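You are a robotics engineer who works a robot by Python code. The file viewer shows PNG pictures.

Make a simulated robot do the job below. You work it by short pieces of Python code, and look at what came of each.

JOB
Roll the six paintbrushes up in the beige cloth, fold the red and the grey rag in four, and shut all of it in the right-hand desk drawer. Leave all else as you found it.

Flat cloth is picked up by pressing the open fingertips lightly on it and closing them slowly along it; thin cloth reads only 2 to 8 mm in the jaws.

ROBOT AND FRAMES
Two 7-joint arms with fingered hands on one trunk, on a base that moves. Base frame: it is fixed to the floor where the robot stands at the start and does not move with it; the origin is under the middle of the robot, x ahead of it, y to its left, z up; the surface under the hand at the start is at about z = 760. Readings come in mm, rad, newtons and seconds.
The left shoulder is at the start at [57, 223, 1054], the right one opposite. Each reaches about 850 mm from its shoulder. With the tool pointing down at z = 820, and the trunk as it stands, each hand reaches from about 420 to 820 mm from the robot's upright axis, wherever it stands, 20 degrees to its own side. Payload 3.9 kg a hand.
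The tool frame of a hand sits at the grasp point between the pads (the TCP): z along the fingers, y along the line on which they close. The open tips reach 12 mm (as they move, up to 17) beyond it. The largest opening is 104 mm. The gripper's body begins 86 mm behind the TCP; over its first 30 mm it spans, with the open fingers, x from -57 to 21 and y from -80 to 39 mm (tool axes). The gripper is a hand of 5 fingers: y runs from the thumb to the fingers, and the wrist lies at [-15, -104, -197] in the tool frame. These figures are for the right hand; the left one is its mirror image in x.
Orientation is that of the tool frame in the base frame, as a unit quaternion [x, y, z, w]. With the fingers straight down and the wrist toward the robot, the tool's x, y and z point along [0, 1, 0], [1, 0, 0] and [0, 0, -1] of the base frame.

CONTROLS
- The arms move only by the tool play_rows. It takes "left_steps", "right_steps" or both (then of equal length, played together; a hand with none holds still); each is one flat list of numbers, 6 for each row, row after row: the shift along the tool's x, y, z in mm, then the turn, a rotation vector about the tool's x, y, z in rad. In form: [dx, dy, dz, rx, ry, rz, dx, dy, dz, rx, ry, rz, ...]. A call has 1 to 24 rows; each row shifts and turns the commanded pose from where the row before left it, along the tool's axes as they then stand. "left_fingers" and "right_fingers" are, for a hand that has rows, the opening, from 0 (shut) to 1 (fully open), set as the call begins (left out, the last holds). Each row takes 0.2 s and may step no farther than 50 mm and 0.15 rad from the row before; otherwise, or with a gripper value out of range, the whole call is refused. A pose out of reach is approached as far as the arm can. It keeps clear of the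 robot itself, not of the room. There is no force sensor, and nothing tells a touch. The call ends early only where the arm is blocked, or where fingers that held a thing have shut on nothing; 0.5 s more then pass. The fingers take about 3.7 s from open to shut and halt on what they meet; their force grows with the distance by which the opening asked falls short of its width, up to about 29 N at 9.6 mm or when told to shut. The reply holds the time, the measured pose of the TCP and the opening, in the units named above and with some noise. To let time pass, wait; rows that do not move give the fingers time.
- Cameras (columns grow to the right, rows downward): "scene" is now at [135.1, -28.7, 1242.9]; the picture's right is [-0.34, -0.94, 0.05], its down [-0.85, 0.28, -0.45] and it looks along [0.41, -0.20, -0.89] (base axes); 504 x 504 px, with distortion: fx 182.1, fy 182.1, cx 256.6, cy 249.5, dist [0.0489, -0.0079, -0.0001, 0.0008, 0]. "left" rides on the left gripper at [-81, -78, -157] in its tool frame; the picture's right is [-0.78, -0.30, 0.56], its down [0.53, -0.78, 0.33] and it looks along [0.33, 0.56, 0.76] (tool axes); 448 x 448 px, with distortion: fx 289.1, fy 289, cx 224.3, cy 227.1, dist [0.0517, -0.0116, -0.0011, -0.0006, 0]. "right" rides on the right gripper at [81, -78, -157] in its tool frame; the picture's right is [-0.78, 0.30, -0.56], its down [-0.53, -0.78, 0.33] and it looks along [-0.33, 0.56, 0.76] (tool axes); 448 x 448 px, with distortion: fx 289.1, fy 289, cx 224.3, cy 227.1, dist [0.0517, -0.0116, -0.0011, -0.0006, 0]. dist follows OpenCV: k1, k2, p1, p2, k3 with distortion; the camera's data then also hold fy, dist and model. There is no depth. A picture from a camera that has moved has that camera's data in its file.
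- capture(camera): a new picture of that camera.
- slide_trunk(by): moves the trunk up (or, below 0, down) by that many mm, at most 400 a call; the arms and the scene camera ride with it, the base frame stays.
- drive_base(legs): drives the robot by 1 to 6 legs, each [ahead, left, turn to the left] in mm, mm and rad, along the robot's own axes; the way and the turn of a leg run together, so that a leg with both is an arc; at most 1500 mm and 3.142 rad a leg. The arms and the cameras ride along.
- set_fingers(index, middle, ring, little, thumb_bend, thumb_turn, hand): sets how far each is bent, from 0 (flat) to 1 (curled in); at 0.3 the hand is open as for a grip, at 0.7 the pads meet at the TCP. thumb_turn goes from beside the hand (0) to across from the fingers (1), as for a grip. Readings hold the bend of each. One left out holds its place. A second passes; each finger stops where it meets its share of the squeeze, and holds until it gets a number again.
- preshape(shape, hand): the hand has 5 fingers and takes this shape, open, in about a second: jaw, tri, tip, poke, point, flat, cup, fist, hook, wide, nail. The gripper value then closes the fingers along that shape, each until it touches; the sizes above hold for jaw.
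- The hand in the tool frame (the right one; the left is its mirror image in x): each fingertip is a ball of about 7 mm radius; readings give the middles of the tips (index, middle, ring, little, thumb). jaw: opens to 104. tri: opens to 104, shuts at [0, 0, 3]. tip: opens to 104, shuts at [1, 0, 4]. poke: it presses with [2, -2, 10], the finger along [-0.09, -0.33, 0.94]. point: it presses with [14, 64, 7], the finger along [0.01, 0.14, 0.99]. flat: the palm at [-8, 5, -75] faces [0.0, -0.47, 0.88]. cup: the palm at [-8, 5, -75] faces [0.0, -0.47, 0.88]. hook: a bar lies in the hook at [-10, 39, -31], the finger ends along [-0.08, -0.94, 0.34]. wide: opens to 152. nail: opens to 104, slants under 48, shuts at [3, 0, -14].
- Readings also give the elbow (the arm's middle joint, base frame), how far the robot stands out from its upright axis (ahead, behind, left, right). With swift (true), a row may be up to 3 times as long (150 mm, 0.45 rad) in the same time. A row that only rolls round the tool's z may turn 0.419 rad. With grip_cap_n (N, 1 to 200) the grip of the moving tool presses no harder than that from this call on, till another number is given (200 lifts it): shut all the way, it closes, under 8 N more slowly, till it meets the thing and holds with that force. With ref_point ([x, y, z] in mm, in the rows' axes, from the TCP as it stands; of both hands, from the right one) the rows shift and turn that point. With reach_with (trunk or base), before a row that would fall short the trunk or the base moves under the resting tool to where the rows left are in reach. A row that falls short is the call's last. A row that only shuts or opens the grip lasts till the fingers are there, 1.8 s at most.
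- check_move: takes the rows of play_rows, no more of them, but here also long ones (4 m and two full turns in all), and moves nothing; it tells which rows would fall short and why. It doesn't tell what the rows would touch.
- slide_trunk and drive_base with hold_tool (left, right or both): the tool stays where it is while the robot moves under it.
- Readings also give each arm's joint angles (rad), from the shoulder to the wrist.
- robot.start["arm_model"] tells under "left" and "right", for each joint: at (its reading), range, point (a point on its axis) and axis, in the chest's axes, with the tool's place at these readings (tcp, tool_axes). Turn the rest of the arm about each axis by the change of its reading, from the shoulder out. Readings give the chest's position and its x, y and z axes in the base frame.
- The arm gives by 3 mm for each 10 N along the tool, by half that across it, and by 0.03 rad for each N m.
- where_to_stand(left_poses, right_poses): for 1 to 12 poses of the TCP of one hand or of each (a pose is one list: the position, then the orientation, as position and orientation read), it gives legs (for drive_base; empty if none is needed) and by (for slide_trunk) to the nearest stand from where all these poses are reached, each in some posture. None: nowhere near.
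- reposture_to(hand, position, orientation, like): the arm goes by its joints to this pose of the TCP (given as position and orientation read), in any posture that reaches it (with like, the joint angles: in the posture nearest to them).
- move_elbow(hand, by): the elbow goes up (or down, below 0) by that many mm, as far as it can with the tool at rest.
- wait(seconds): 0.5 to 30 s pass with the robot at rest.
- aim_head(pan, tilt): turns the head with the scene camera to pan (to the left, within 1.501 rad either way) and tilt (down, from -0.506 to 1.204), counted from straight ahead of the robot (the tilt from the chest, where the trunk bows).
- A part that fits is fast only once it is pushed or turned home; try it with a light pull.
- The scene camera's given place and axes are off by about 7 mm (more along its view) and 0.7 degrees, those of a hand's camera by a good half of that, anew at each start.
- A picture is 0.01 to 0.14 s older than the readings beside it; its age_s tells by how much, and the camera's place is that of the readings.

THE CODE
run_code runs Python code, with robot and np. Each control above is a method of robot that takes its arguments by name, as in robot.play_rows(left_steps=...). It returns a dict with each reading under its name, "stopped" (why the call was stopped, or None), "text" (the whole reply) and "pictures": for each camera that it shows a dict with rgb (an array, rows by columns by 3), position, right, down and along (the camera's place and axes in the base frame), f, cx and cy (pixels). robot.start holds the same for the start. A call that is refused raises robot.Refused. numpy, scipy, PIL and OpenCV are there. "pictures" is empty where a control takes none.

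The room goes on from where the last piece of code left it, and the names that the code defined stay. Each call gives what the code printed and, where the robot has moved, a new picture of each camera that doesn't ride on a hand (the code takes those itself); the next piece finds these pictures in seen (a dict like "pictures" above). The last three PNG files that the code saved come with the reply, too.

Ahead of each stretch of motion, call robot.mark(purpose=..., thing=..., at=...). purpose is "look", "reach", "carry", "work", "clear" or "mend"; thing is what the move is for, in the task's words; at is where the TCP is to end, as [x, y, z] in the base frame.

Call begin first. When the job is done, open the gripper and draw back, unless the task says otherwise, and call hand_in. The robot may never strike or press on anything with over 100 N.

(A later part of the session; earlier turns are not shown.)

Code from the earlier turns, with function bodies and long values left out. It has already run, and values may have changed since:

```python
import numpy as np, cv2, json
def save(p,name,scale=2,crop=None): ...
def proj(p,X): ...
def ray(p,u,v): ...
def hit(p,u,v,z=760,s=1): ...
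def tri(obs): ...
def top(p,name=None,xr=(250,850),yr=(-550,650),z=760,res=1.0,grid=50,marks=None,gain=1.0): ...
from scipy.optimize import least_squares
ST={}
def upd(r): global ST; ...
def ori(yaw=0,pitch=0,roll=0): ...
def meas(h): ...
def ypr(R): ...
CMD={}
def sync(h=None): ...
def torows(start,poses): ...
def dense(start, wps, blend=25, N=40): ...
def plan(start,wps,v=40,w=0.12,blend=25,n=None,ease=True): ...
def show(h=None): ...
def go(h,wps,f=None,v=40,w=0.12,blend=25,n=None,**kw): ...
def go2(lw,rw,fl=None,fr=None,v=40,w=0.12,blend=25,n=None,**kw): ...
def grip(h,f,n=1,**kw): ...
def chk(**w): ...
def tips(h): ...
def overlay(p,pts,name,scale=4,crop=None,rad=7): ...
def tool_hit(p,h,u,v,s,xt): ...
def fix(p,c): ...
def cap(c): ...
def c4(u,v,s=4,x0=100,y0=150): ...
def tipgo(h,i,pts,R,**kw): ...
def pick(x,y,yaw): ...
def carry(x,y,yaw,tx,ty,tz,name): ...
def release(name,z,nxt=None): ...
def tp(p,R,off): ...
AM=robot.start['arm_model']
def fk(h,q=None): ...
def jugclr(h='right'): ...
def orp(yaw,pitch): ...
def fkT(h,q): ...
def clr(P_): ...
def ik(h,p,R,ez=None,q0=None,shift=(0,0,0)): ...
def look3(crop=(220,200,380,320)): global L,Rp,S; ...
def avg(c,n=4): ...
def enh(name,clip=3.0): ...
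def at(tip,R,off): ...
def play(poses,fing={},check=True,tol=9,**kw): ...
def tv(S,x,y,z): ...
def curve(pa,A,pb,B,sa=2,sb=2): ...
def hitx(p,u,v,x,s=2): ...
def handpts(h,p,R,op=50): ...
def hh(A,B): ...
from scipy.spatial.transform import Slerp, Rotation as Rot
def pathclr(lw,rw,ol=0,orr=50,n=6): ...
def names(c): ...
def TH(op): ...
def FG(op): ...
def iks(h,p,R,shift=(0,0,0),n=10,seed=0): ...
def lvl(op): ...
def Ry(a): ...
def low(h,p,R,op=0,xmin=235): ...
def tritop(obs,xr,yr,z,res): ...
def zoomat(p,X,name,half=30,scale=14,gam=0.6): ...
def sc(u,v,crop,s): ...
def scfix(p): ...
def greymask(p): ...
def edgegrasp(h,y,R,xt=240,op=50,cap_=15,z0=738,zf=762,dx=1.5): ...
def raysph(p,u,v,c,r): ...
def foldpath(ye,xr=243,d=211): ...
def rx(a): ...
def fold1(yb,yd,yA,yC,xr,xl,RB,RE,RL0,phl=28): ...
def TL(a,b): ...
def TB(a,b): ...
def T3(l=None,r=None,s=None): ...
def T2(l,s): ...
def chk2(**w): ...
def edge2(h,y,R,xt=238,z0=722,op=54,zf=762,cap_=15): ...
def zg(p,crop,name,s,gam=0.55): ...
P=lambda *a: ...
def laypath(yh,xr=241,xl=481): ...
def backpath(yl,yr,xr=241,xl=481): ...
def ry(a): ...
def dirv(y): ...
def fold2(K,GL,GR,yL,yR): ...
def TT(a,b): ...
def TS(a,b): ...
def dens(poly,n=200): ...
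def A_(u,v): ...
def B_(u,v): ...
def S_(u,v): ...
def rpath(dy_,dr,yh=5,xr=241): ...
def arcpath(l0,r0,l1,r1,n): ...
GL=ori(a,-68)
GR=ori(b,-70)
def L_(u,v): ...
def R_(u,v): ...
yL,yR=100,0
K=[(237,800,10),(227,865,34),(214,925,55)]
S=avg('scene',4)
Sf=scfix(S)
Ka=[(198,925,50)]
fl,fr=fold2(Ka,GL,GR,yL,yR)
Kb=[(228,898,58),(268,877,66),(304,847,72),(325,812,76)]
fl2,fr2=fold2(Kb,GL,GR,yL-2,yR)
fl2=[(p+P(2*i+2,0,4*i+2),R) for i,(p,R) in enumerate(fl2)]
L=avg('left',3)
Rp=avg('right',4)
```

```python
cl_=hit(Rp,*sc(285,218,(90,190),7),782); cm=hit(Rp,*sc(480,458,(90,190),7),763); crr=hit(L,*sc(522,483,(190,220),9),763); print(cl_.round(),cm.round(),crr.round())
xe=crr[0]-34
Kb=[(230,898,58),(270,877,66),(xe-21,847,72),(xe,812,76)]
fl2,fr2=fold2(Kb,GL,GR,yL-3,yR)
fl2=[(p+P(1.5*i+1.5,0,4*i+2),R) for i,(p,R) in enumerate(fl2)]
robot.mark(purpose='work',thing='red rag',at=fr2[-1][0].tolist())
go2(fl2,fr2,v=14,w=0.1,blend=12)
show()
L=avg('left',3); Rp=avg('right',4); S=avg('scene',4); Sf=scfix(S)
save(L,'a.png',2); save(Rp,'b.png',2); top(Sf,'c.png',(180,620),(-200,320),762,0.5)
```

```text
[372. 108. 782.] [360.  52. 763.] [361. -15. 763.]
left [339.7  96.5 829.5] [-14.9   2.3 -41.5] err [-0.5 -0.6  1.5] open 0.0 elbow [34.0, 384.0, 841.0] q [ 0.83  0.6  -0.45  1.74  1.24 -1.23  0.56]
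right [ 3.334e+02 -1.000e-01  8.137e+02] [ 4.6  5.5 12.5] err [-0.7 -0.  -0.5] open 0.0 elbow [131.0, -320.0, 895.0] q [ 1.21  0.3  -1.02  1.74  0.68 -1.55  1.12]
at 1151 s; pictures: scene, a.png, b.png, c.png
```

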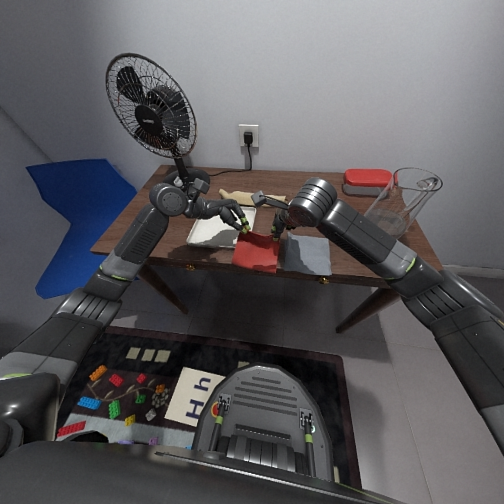

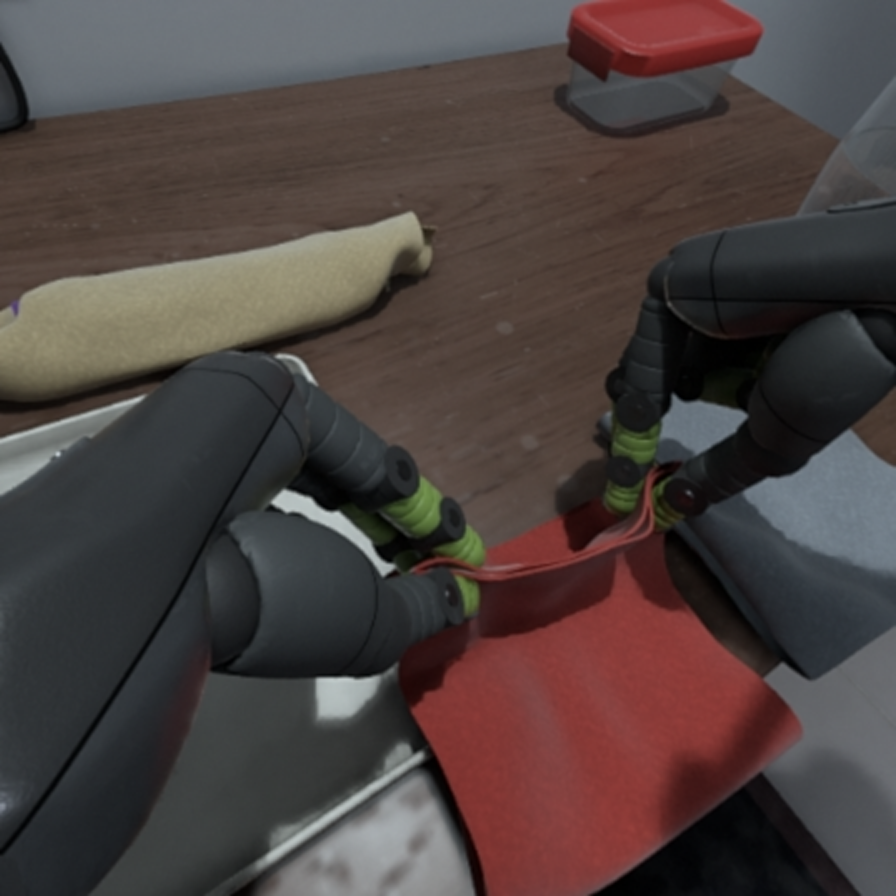

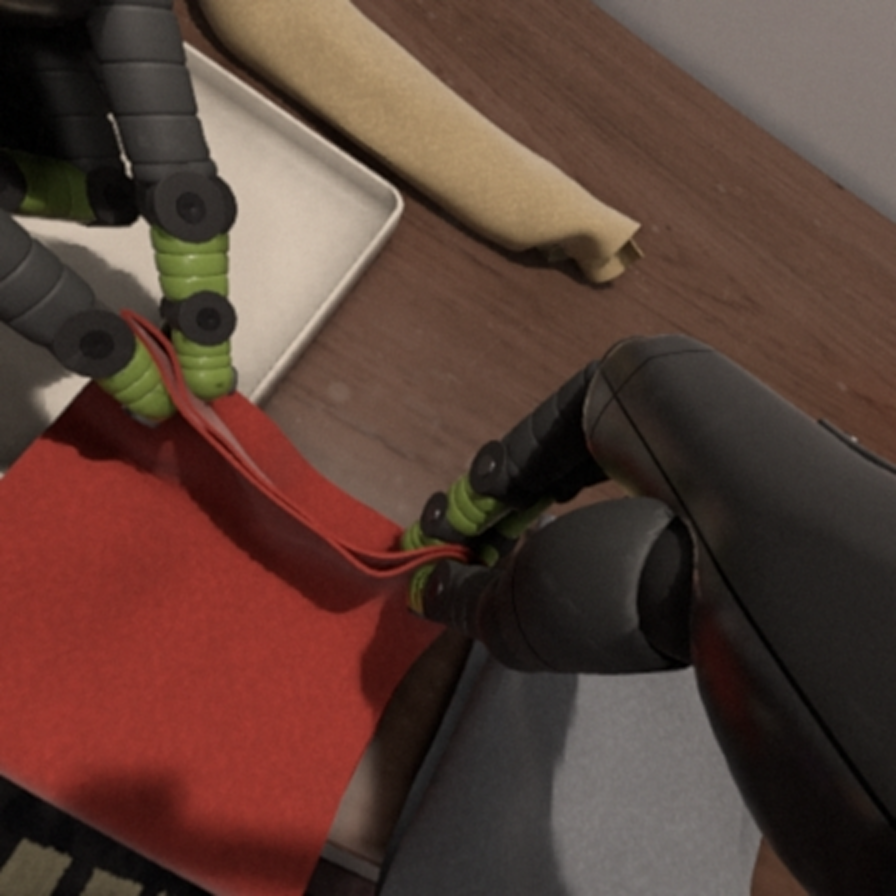

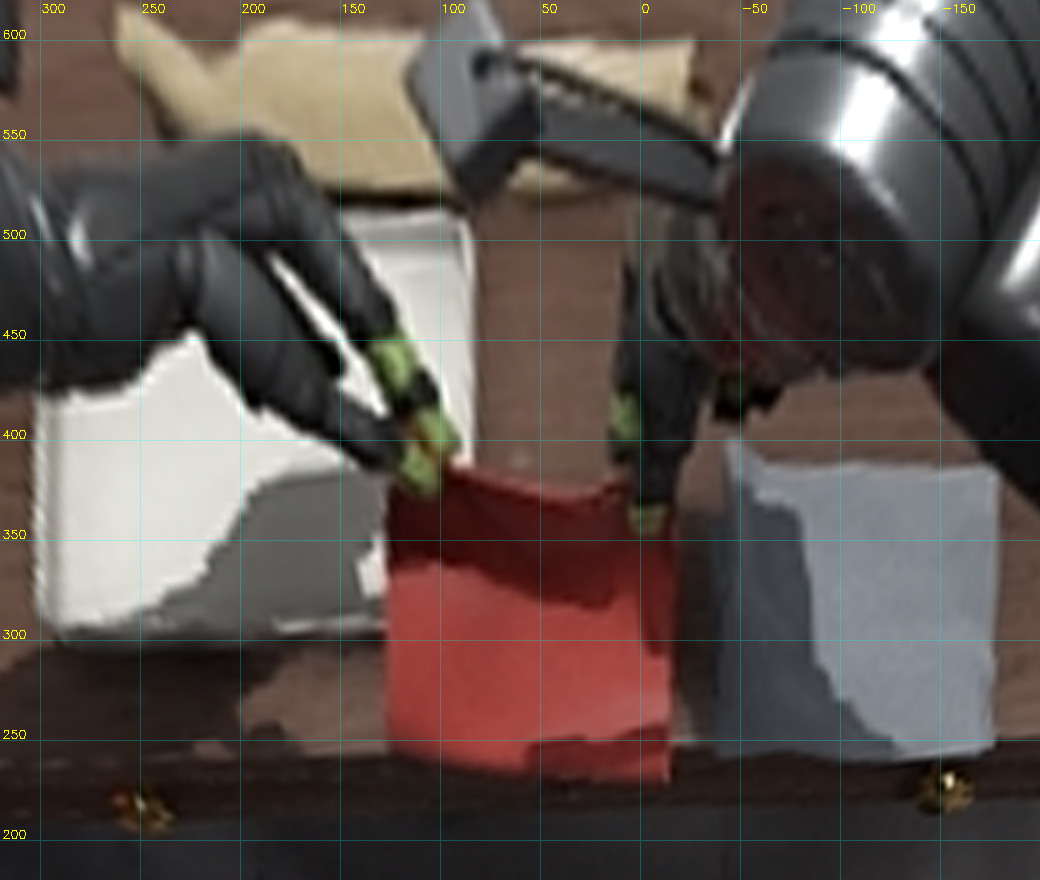

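```python
pl,Rl=CMD['left']; pr,Rr=CMD['right']
robot.mark(purpose='clear',thing='red rag',at=(pr+P(35,0,55)).tolist())
go2([(pl+P(5,0,0),Rl)],[(pr+P(5,0,0),Rr)],0.24,0.24,v=2,n=4)
go2([(pl+P(22,0,8),Rl),(pl+P(36,4,55),ry(-8)*Rl)],[(pr+P(22,0,8),Rr),(pr+P(36,-4,60),ry(-8)*Rr)],v=14,blend=10)
L=avg('left',3); Rp=avg('right',4); S=avg('scene',4); Sf=scfix(S)
save(L,'a.png',2); save(Rp,'b.png',2); top(Sf,'c.png',(180,620),(-200,320),762,0.5)
```

```text
at 1155 s; pictures: scene, a.png, b.png, c.png
```

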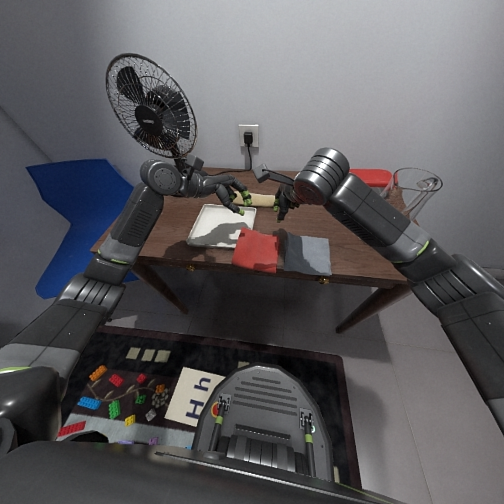

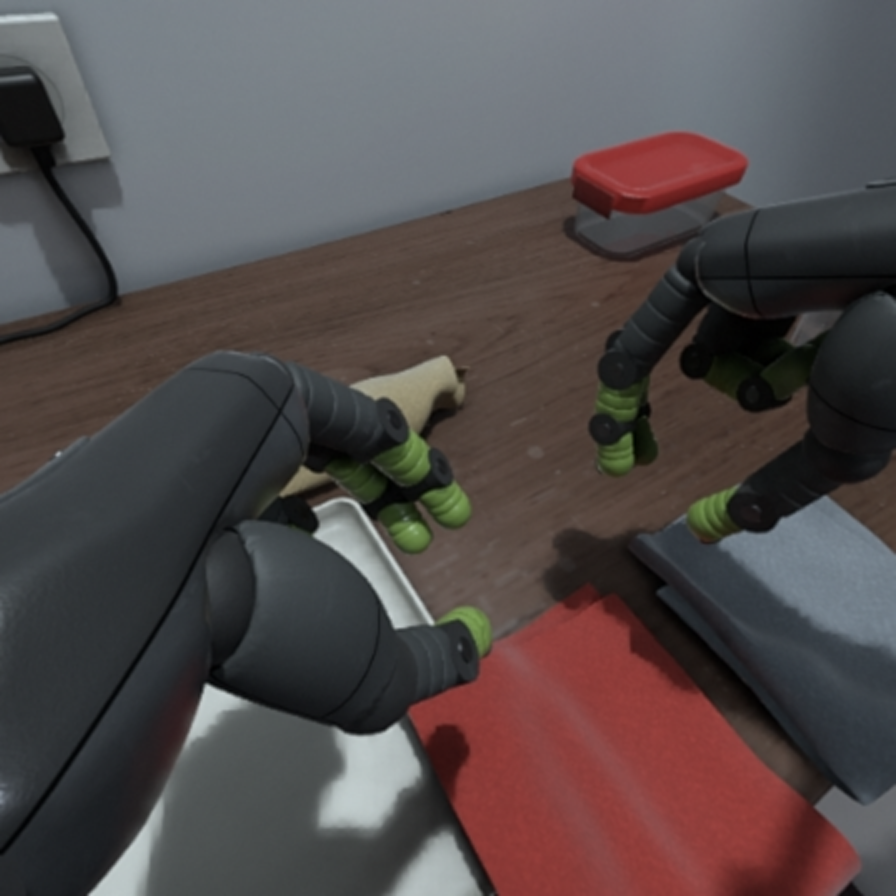

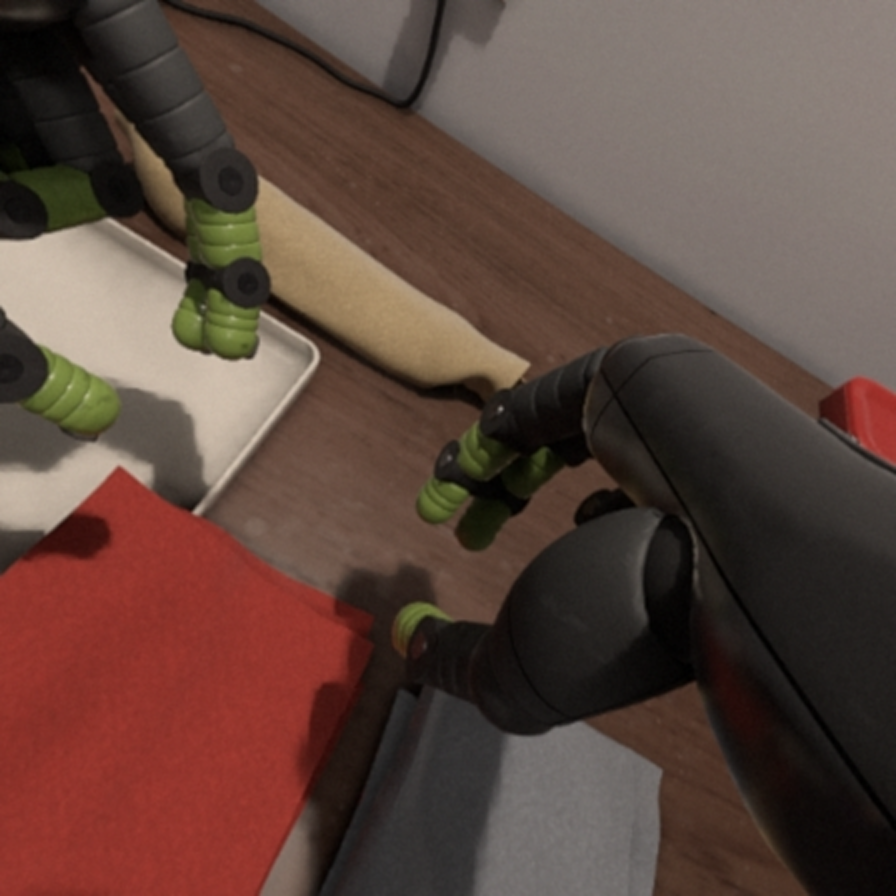

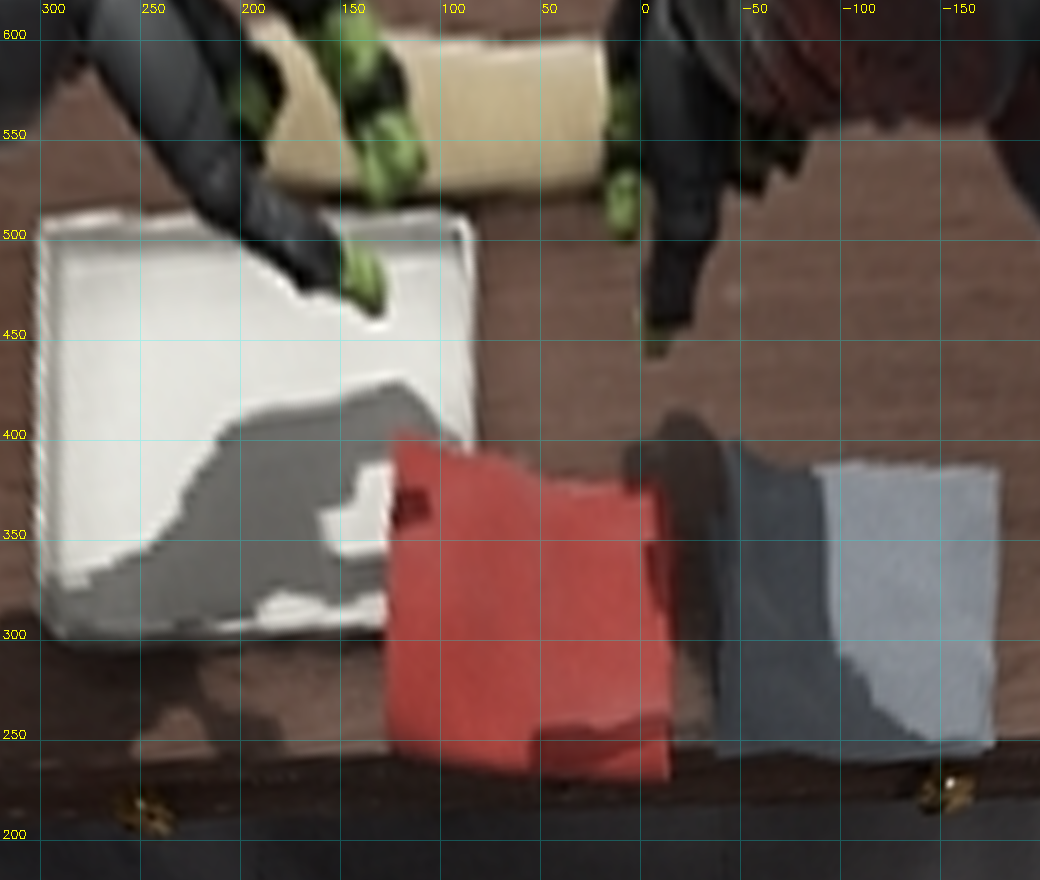

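```python
for k,v in ST.items():
    if k not in('pictures','text'): print(k,v)
def pose(p,R): return list(map(float,p))+list(map(float,R.as_quat()))
for pt in (0,-6,-12,-20):
    r=robot.where_to_stand(left_poses=[pose(P(576,225,775),ori(-14,pt))],right_poses=[pose(P(573,0,775),ori(12,pt))])
    print(pt,r['text'][:300])
```

```text
stopped None
t 1154.9
left_position [376.5, 101.0, 884.9]
left_orientation [0.756, 0.559, -0.242, 0.24]
left_opening 26.2
left_shape tri
left_bend [0.6, 0.6, 0.95, 0.96, 0.6, 1.0]
left_fingertips [[-9.5, 20.3, 3.8], [9.2, 20.4, 4.1], [25.0, -6.9, -56.3], [35.9, -8.0, -61.9], [0.5, -21.2, 3.5]]
left_joint angles [0.955, 0.578, -0.436, 1.682, 1.237, -1.222, 0.501]
left_elbow [61.0, 378.0, 862.0]
right_position [369.6, -3.8, 873.5]
right_orientation [0.674, 0.731, 0.087, -0.066]
right_opening 24.5
right_shape tri
right_bend [0.6, 0.6, 0.95, 0.96, 0.6, 1.0]
right_fingertips [[9.2, 20.4, 3.4], [-9.0, 19.1, 4.2], [-25.0, -6.8, -55.1], [-35.6, -10.1, -61.9], [0.1, -20.4, 2.2]]
right_joint angles [1.316, 0.291, -0.991, 1.716, 0.66, -1.536, 1.082]
right_elbow [146.0, -319.0, 925.0]
trunk travel left (down, up) [-172.0, 220.0]
robot x, y, heading [-207.3, -17.2, 0.002]
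stands out [650.0, 420.0, 470.0, 370.0]
chest position [-185.2, -16.8, 1058.8]
chest axes [[0.9847, 0.0004, -0.174], [-0.0006, 1.0, -0.0009], [0.174, 0.001, 0.9847]]
head pan, tilt [0.15, 0.75]
left joints allow a turn about the tool's z of [1.92, -2.618]
stopped in row 4 (left hand) the held thing left the tool; the commanded pose is now the measured one
right joints allow a turn about the tool's z of [2.094, -2.443]
right hand out of reach, approached as far as the arm can row 5 (row 5: joint 4 at its end (1 is at the shoulder); short by 4.0 mm and 0.0 rad)
stopped in row 5 (right hand) the held thing left the tool; the commanded pose is now the measured one
stopped in row 9 (right hand) the held thing left the tool; the commanded pose is now the measured one
0 legs: [[150.0, 75.0, 0.0]]
by: 0.0
-6 legs: [[150.0, 0.0, 0.0]]
by: 0.0
-12 legs: [[75.0, 0.0, 0.0]]
by: -100.0
-20 legs: [[75.0, 0.0, 0.0]]
by: -100.0
at 1155 s; pictures: scene
```

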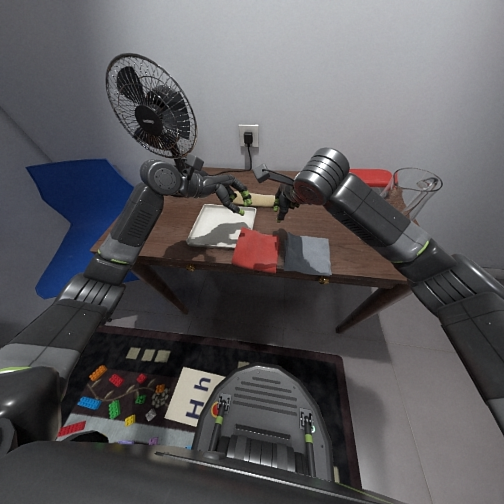

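```python
KN=P(264,-172,686)
def kpose(psi,th,rho): return Rot.from_euler('ZYX',[psi,th,-rho],degrees=True)*ori(-90,0,90)
def slabclr(h,p,R,op):
    A=handpts(h,p,R,op); dx=np.maximum(248-A[:,0],0); dz=np.maximum(np.maximum(738-A[:,2],A[:,2]-760),0)
    return round((np.hypot(dx,dz)-A[:,3]).min(),1)
for psi,th,rho in [(20,10,30),(20,25,30),(30,20,30),(30,20,50),(30,10,60),(35,25,45),(25,30,20),(40,20,45)]:
    R=kpose(psi,th,rho); z=R.as_matrix()[:,2]
    g=KN+P(4,0,0)
    w=[(P(230,-60,880),ori(10,-25,15)),(P(170,-180,800),Slerp([0,1],Rot.concatenate([ori(10,-25,15),R]))(0.7)),(g-z*55,R),(g,R)]+[(g+P(-d,0,0),R) for d in (50,100,150,200,250,290)]
    print(psi,th,rho,slabclr('right',g,R,48),chk2(right=w)[:170])
```

```text
20 10 30 10.4 right hand would fall short: row 2, 3 (row 2: joint 4 at its end (1 is at the shoulder); short by 152.0 mm and 0.82 rad; another posture of the arm reaches the last pose;
20 25 30 1.8 right hand would fall short: row 2, 3, 9, 10 (row 2: joint 4 at its end (1 is at the shoulder); short by 153.0 mm and 0.716 rad; the last pose is in reach with the trunk 
30 20 30 2.1 right hand would fall short: row 2, 3 (row 2: joint 4 at its end (1 is at the shoulder); short by 153.0 mm and 0.681 rad; another posture of the arm reaches the last pose
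30 20 50 -3.7 right hand would fall short: row 2, 3 (row 2: joint 4 at its end (1 is at the shoulder); short by 152.0 mm and 0.541 rad; another posture of the arm reaches the last pose
30 10 60 -1.1 right hand would fall short: row 2, 3 (row 2: joint 4 at its end (1 is at the shoulder); short by 153.0 mm and 0.611 rad; another posture of the arm reaches the last pose
35 25 45 -8.5 right hand would fall short: row 2, 3 (row 2: joint 4 at its end (1 is at the shoulder); short by 152.0 mm and 0.489 rad; another posture of the arm reaches the last pose
25 30 20 -1.9 right hand would fall short: row 2, 3, 9, 10 (row 2: joint 4 at its end (1 is at the shoulder); short by 152.0 mm and 0.75 rad; the last pose is in reach with the trunk m
40 20 45 -5.1 right hand would fall short: row 2, 3, 4 (row 2: joint 4 at its end (1 is at the shoulder); short by 152.0 mm and 0.524 rad; another posture of the arm reaches the last p
at 1155 s; pictures: scene
```

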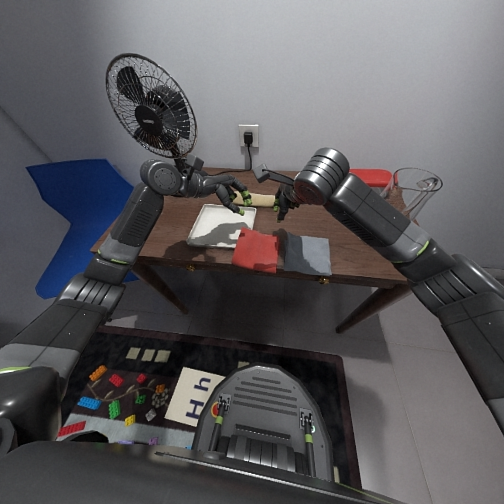

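```python
for psi,th,rho in [(20,10,30),(15,5,40),(25,10,40),(30,10,30),(30,20,30),(20,0,50),(20,0,70)]:
    R=kpose(psi,th,rho); z=R.as_matrix()[:,2]
    g=KN+P(4,0,0)
    w=[(P(250,-20,870),ori(12,-35,12)),(P(195,-70,780),ori(12,-62,12)),(g-z*58,R),(g,R)]+[(g+P(-d,0,0),R) for d in (50,100,150,200,250,290)]
    print(psi,th,rho,slabclr('right',g,R,48),chk2(right=w)[:200])
    q=np.array([0.75,0.42,-1.8,1.9,-1.4,-1.54,1.78])
    for p,Rr in w[2::2]+[w[-1]]:
        q,e,P_=ik('right',p,Rr,q0=q); print('    ',q.round(2),round(e,1),P_[3].round(),P_[5].round())
```

```text
20 10 30 10.4 every row is in reach
     [ 0.27  0.72 -1.25  1.87 -1.46 -1.48  2.99] 0.0 [-111. -440.  790.] [  -7. -184.  666.]
     [ 0.28  0.65 -1.26  1.81 -1.47 -1.48  2.98] 0.0 [-107. -422.  777.] [  -4. -164.  656.]
     [ 0.11  0.7  -1.36  1.9  -1.64 -1.65  2.98] 0.0 [-156. -434.  784.] [-104. -164.  656.]
     [-0.06  0.7  -1.46  1.89 -1.83 -1.81  2.99] 0.0 [-203. -435.  792.] [-204. -164.  656.]
     [-0.11  0.69 -1.52  1.86 -1.89 -1.89  2.99] 0.0 [-217. -433.  794.] [-244. -164.  656.]
15 5 40 10.8 every row is in reach
     [ 0.56  0.66 -1.66  1.71 -1.41 -1.83  2.97] 0.0 [ -41. -423.  795.] [  -3. -172.  630.]
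     [ 0.57  0.61 -1.65  1.67 -1.41 -1.82  2.96] 0.0 [ -37. -410.  787.] [   3. -157.  625.]
     [ 0.42  0.64 -1.74  1.76 -1.59 -1.99  2.88] 0.0 [ -80. -417.  779.] [ -97. -157.  625.]
     [ 0.07  0.64 -1.6   1.76 -1.88 -2.    2.87] 0.0 [-172. -419.  774.] [-197. -157.  625.]
     [-0.08  0.63 -1.52  1.73 -1.99 -2.    2.89] 0.0 [-211. -416.  780.] [-237. -157.  625.]
25 10 40 5.5 every row is in reach
     [ 0.3   0.8  -1.28  1.83 -1.57 -1.4   2.99] 2.1 [-107. -459.  807.] [  -2. -219.  655.]
     [ 0.31  0.72 -1.29  1.77 -1.59 -1.41  2.98] 0.0 [-103. -440.  791.] [  -0. -196.  643.]
     [ 0.13  0.77 -1.38  1.87 -1.75 -1.58  2.95] 0.0 [-149. -452.  798.] [-100. -196.  643.]
     [-0.04  0.77 -1.48  1.86 -1.93 -1.75  2.93] 0.0 [-193. -453.  804.] [-200. -196.  643.]
     [-0.1   0.76 -1.51  1.82 -2.   -1.82  2.93] 0.0 [-210. -450.  806.] [-240. -196.  643.]
30 10 30 10.2 right hand would fall short: row 3, 4, 5, 6, 7, 8, 9, 10 (row 3: joint 7 at its end (1 is at the shoulder); short by 19.0 mm and 0.105 rad; another posture of the arm reaches the last pose; with reach
     [ 0.01  0.73 -0.87  1.95 -1.57 -1.08  2.99] 21.9 [-172. -445.  793.] [  -2. -218.  685.]
     [ 0.11  0.69 -1.01  1.89 -1.57 -1.16  2.99] 16.6 [-150. -433.  783.] [  -3. -193.  671.]
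     [ 0.33  0.81 -1.63  1.96 -1.57 -1.67  2.99] 15.1 [-107. -461.  808.] [-104. -193.  667.]
     [ 0.36  0.76 -2.    1.92 -1.69 -2.    2.99] 4.0 [-104. -451.  799.] [-202. -201.  659.]
     [ 0.21  0.76 -1.93  1.89 -1.8  -2.    2.99] 2.4 [-141. -451.  797.] [-242. -202.  658.]
30 20 30 2.1 every row is in reach
     [ 0.65  0.94 -1.65  2.05 -1.19 -1.46  2.98] 0.0 [ -49. -491.  860.] [  -1. -231.  712.]
     [ 0.62  0.84 -1.66  1.97 -1.2  -1.49  2.95] 0.0 [ -42. -469.  835.] [  -3. -204.  692.]
     [ 0.45  0.86 -1.77  2.06 -1.41 -1.67  2.92] 0.0 [ -84. -475.  827.] [-103. -204.  692.]
     [ 0.26  0.84 -1.88  2.05 -1.64 -1.84  2.89] 0.0 [-128. -471.  815.] [-203. -204.  692.]
     [ 0.19  0.82 -1.92  2.02 -1.72 -1.91  2.88] 0.0 [-147. -466.  810.] [-243. -204.  692.]
20 0 50 10.9 right hand would fall short: row 3, 4 (row 3: joint 7 at its end (1 is at the shoulder); short by 3.0 mm and 0.017 rad; another posture of the arm reaches the last pose; with reach_with the robot look
     [ 0.58  0.67 -1.69  1.58 -1.57 -1.81  2.99] 5.1 [ -38. -428.  799.] [   7. -204.  600.]
     [ 0.59  0.62 -1.69  1.55 -1.57 -1.8   2.99] 0.0 [ -33. -414.  792.] [  14. -187.  596.]
     [ 0.44  0.66 -1.77  1.65 -1.73 -1.96  2.88] 0.0 [ -76. -424.  785.] [ -86. -187.  596.]
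     [ 0.13  0.67 -1.64  1.66 -1.99 -2.    2.84] 0.0 [-156. -427.  779.] [-186. -187.  596.]
     [-0.02  0.66 -1.55  1.63 -2.11 -2.    2.86] 0.0 [-195. -425.  782.] [-226. -187.  596.]
20 0 70 6.9 every row is in reach
     [ 0.71  0.68 -1.87  1.49 -1.65 -1.87  2.79] 0.0 [ -12. -431.  815.] [  21. -239.  583.]
     [ 0.71  0.64 -1.87  1.48 -1.65 -1.85  2.76] 0.0 [  -7. -419.  808.] [  25. -219.  583.]
     [ 0.57  0.68 -1.94  1.6  -1.81 -2.    2.61] 0.0 [ -46. -430.  798.] [ -75. -219.  583.]
     [ 0.23  0.71 -1.75  1.61 -2.1  -2.    2.54] 0.0 [-131. -439.  787.] [-175. -219.  583.]
     [ 0.08  0.71 -1.65  1.59 -2.21 -2.    2.55] 0.0 [-169. -438.  788.] [-215. -219.  583.]
at 1155 s; pictures: scene
```

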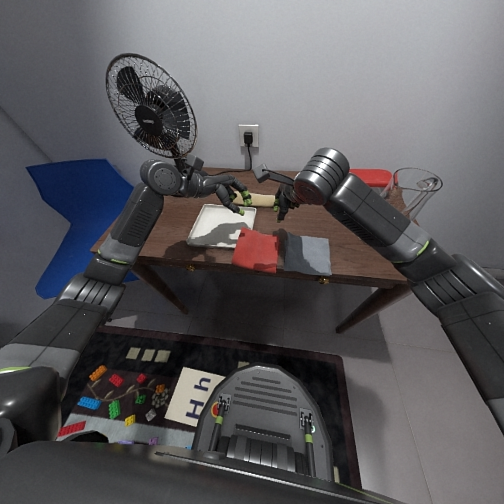

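```python
rg=np.array(AM['right']['range']); out=[]
for psi in (10,20,30):
  for th in (0,8,15,22):
    for rho in (30,45,60,75,90):
        R=kpose(psi,th,rho); g=KN+P(4,0,0); c=slabclr('right',g,R,46)
        if c<5: continue
        q=np.array([0.75,0.42,-1.8,1.9,-1.4,-1.5,2.0]); m=9
        for d in (0,140,280):
            def f(qq):
                P_,T=fkT('right',qq); mg=np.minimum(qq-rg[:,0],rg[:,1]-qq)
                return list(P_[7]-(g+P(-d,0,0)))+list(300*Rot.from_matrix(T@R.as_matrix().T).as_rotvec())+list(8*np.maximum(0,0.4-mg))
            o=least_squares(f,q); q=o.x; m=min(m,np.minimum(q-rg[:,0],rg[:,1]-q).min())
        out.append((round(m,2),psi,th,rho,c,q.round(2)))
for o in sorted(out,key=lambda t:-t[0])[:10]: print(o)
```

```text
(np.float64(0.3), 10, 0, 90, np.float64(7.0), array([-0.32,  0.64, -1.02,  1.59, -2.53, -1.71,  2.43]))
(np.float64(0.27), 10, 0, 75, np.float64(7.3), array([-0.38,  0.54, -0.94,  1.58, -2.49, -1.74,  2.67]))
(np.float64(0.27), 10, 8, 60, np.float64(5.0), array([-0.38,  0.58, -1.06,  1.71, -2.27, -1.71,  2.73]))
(np.float64(0.2), 20, 0, 75, np.float64(6.9), array([-0.26,  0.68, -1.11,  1.59, -2.45, -1.74,  2.71]))
(np.float64(0.18), 10, 0, 60, np.float64(9.0), array([-0.33,  0.53, -1.05,  1.59, -2.33, -1.82,  2.81]))
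(np.float64(0.13), 10, 8, 45, np.float64(8.0), array([-0.34,  0.55, -1.14,  1.75, -2.13, -1.78,  2.87]))
(np.float64(0.08), 10, 15, 30, np.float64(8.5), array([-0.38,  0.56, -1.17,  1.9 , -1.94, -1.73,  2.92]))
(np.float64(0.06), 20, 8, 45, np.float64(5.5), array([-0.21,  0.69, -1.32,  1.78, -2.08, -1.78,  2.9 ]))
(np.float64(0.05), 20, 0, 60, np.float64(8.7), array([-0.2 ,  0.66, -1.24,  1.61, -2.29, -1.82,  2.84]))
(np.float64(0.05), 20, 15, 30, np.float64(7.3), array([-0.26,  0.71, -1.34,  1.94, -1.9 , -1.73,  2.95]))
at 1155 s; pictures: none, as the robot has not moved
```

```python
RK=kpose(13,6,54); zk=RK.as_matrix()[:,2]; g=KN+P(4,0,0)
rw=[(P(265,-20,885),ori(12,-32,12)),(P(190,-80,785),ori(10,-64,14)),(g-zk*55,RK)]
lw=[(P(320,120,905),ori(-26,-14,-24)),(P(260,140,890),ori(-38,-28,-10)),(P(215,140,870),ori(-46,-40))]
print(slabclr('right',g,RK,48),chk2(left=lw+[lw[-1]]*7,right=rw+[(g,RK)]+[(g+P(-d,0,0),RK) for d in (50,100,150,200,250,290)]),min(pathclr(lw,rw,26,48)))
pp=plan(CMD['right'],rw,30,0.13,25); print(min(slabclr('right',p,R,48) for p,R in pp))
robot.mark(purpose='reach',thing='right-hand desk drawer',at=g.tolist())
go2(lw,rw,None,0.48,v=32,w=0.13)
show()
L=avg('left',4); Rp=avg('right',5); S=avg('scene',4); Sf=scfix(S)
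save(L,'a.png',2); zg(Rp,(0,0,448,448),'b.png',2,0.6); save(S,'c.png',8,(270,230,390,340))
```

```text
6.8 every row is in reach 77
17.0
left [215.2 140.  871.6] [-45.9 -40.1  -0.2] err [0.2 0.  1.6] open 26.2 elbow [-147.0, 473.0, 857.0] q [ 0.08  0.96 -0.03  2.4   1.21 -0.58 -0.16]
right [ 214.5 -183.3  691. ] [-69.2 -53.6  80.2] err [-0.2  1.  -0.7] open 49.3 elbow [-105.0, -415.0, 773.0] q [ 0.31  0.62 -1.28  1.62 -1.71 -1.57  2.81]
at 1159 s; pictures: scene, a.png, b.png, c.png
```

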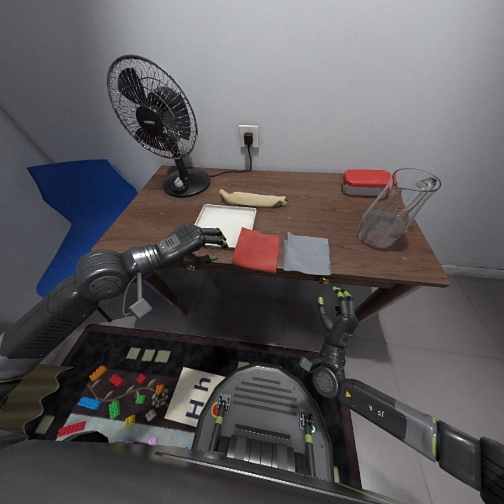

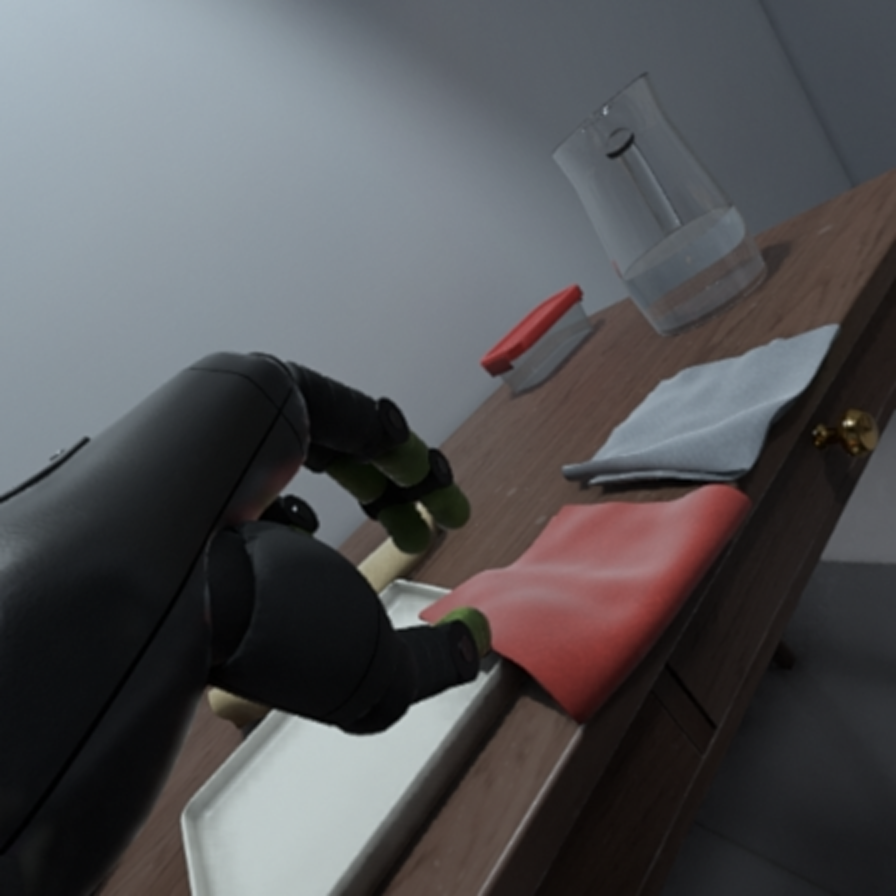

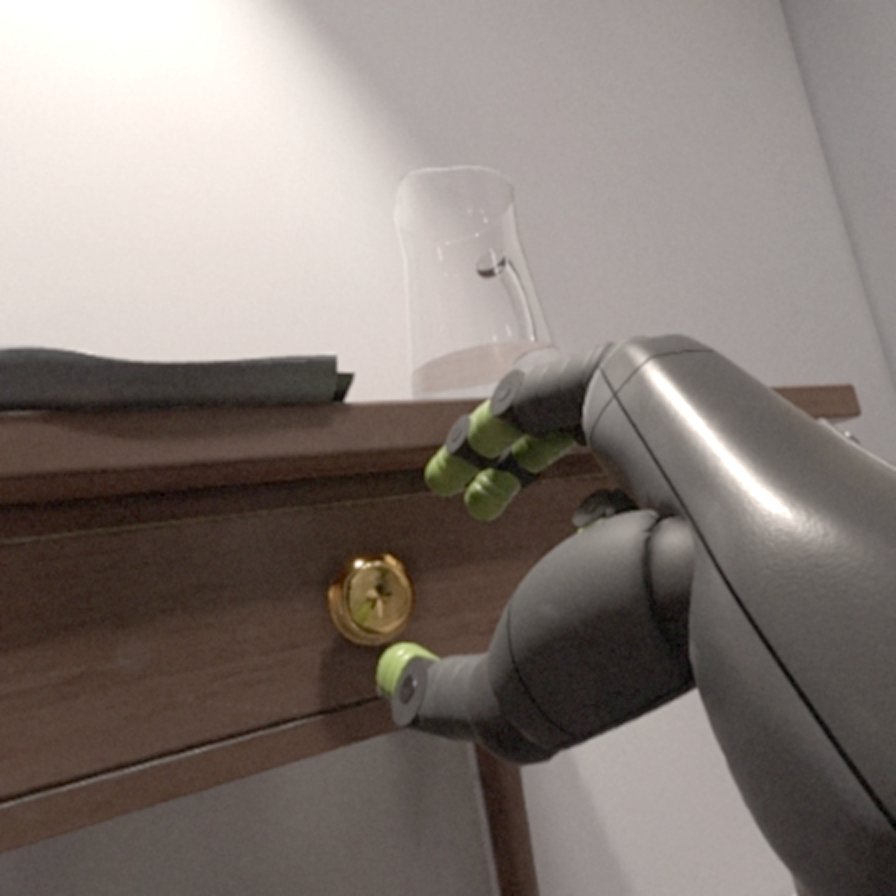

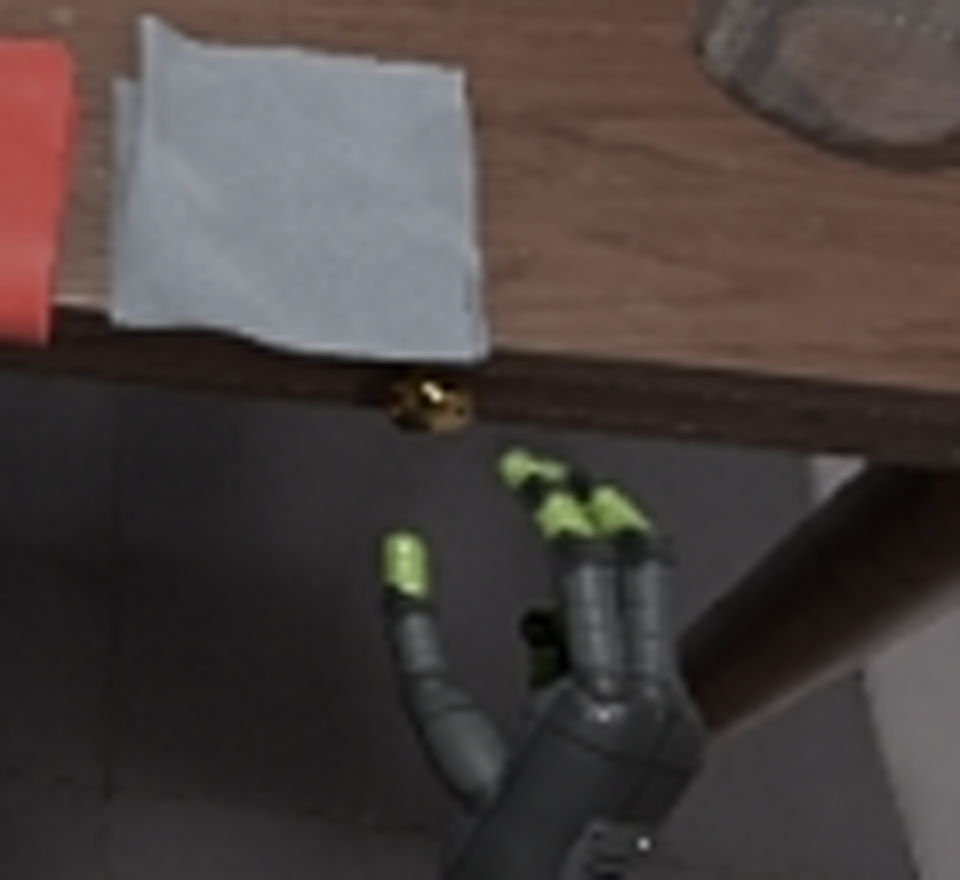

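```python
zg(L,(395,190,448,240),'a.png',16,0.5); zg(Rp,(150,265,220,335),'b.png',12,0.6)
X,e=tri([(L,866,432,2),(Rp,376,598,2)]); print('face',X,e)
X,e=tri([(L,856,433,2),(Rp,371,599,2)]); print('head',X,e)
X,e=tri([(Sf,*sc(430,403,(270,230),8),1),(Rp,371,599,2)]); print('head',X,e)
d=np.linalg.norm(X-Rp['position']); print('dia',(np.linalg.norm(ray(Rp,328/2,600/2)-ray(Rp,414/2,597/2)))*d,(np.linalg.norm(ray(Rp,370/2,553/2)-ray(Rp,372/2,646/2)))*d)
print(tips('right'))
overlay(Rp,tips('right')[[0,1,4]],'c.png',4,(130,180,330,400))
```

```text
face [ 265.51202758 -172.90037235  684.26447722] [0.5232470232984244, 0.5232470232984452]
head [ 271.67761303 -172.71495855  684.25479478] [0.1491210240008161, 0.1491210240009429]
head [ 267.49955891 -174.34835807  684.9365248 ] [2.5744056872057257, 2.5744056872056738]
dia 33.76568855117642 35.690327000716564
[[ 223.9 -192.9  721.3]
 [ 226.2 -207.5  710.9]
 [ 162.7 -211.8  676.5]
 [ 156.7 -220.   668.3]
 [ 210.1 -163.9  664.5]]
at 1159 s; pictures: a.png, b.png, c.png
```

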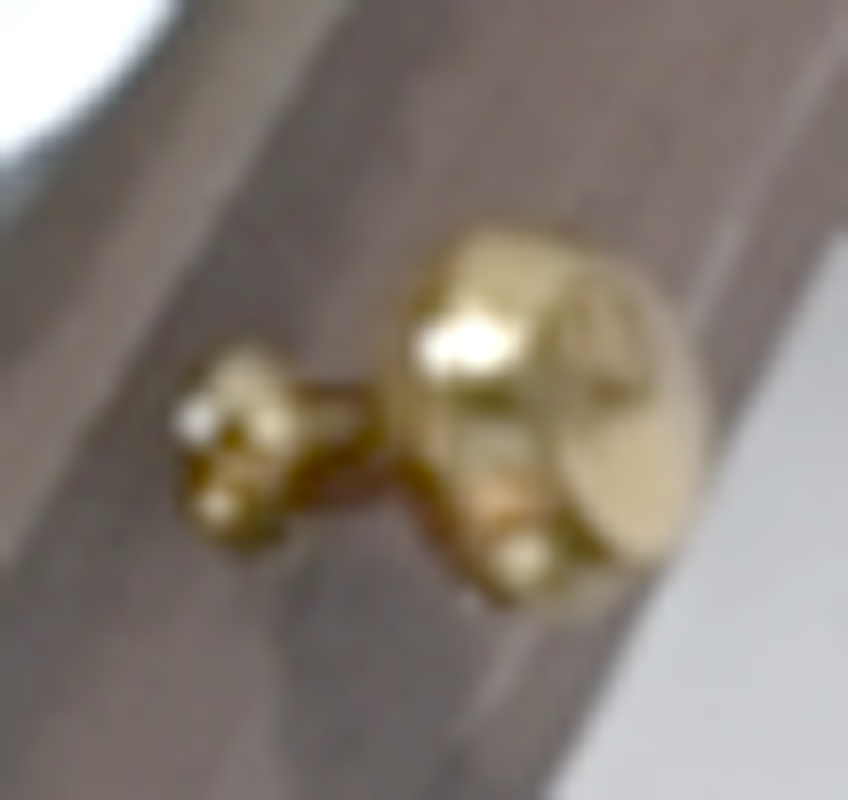

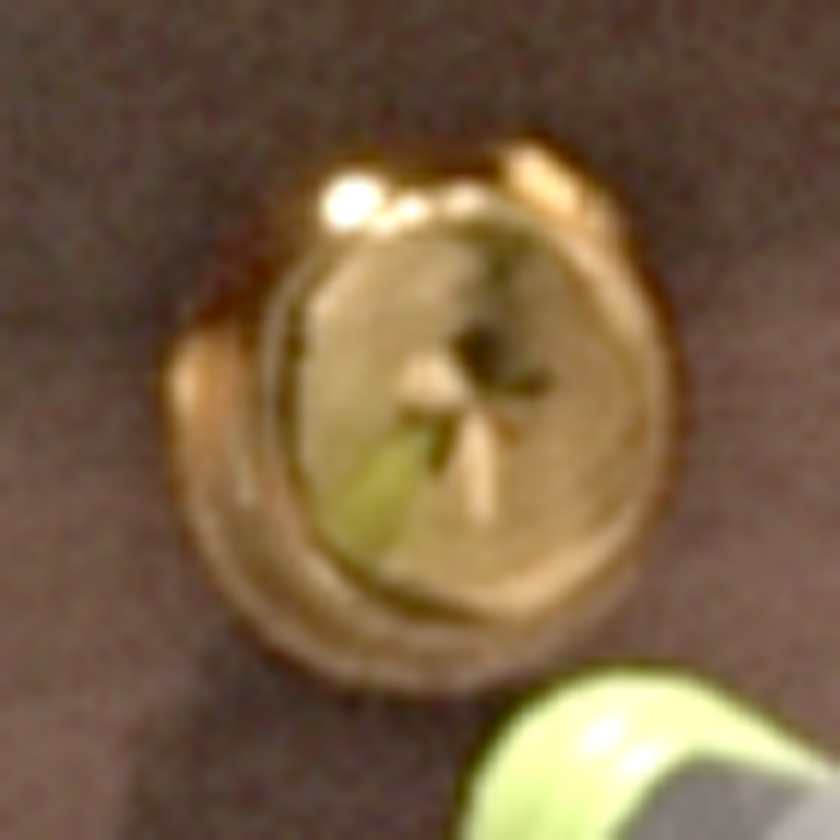

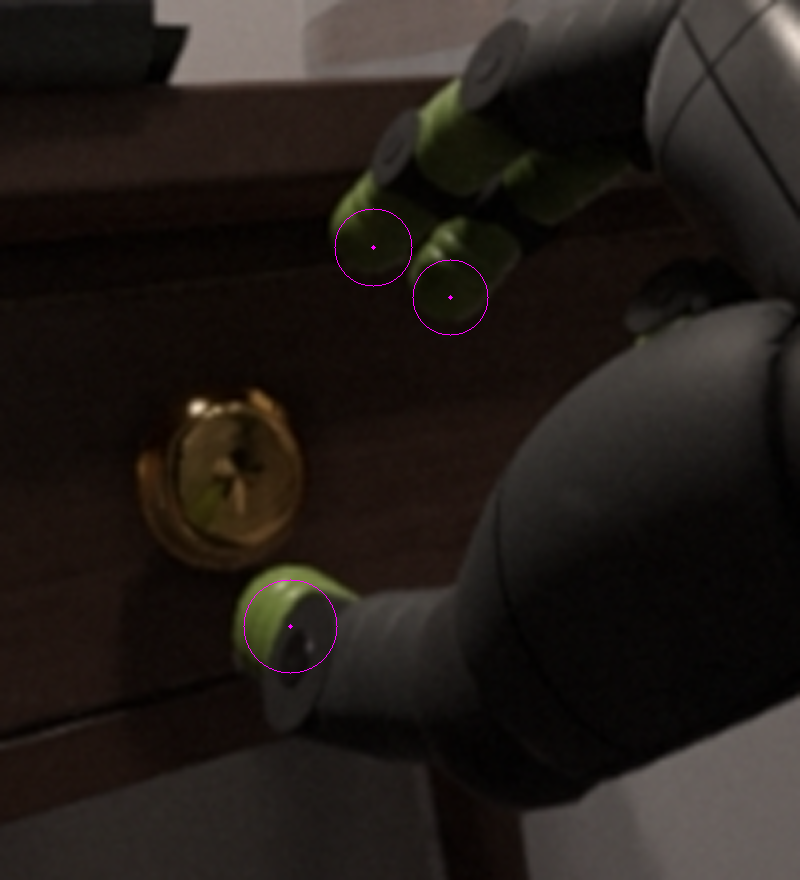

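```python
RK=kpose(11,3,47); zk=RK.as_matrix()[:,2]; g=P(275,-172,684)
w=[(g-zk*28+P(0,0,-2),RK),(g+P(0,1,-2),RK)]
print(chk2(right=w+[(g+P(-d,0,0),RK) for d in (0,50,100,150,200,250,290)]))
robot.mark(purpose='reach',thing='right-hand desk drawer',at=g.tolist())
go('right',w,f=0.45,v=10,w=0.08,blend=8)
show('right'); print(tips('right'))
Rp=avg('right',4); L=avg('left',3)
zg(Rp,(130,150,340,400),'a.png',4,0.6); zg(L,(360,160,448,260),'b.png',9,0.5)
```

```text
every row is in reach
right [ 274.9 -170.7  680.6] [-75.7 -47.2  85.7] err [-0.1  0.3 -1.4] open 46.6 elbow [-70.0, -372.0, 756.0] q [ 0.42  0.47 -1.25  1.42 -1.62 -1.56  2.95]
[[ 283.1 -184.2  708.5]
 [ 284.9 -196.   695.8]
 [ 222.5 -195.   661.5]
 [ 216.3 -204.7  652.7]
 [ 272.9 -148.7  657.6]]
at 1161 s; pictures: scene, a.png, b.png
```

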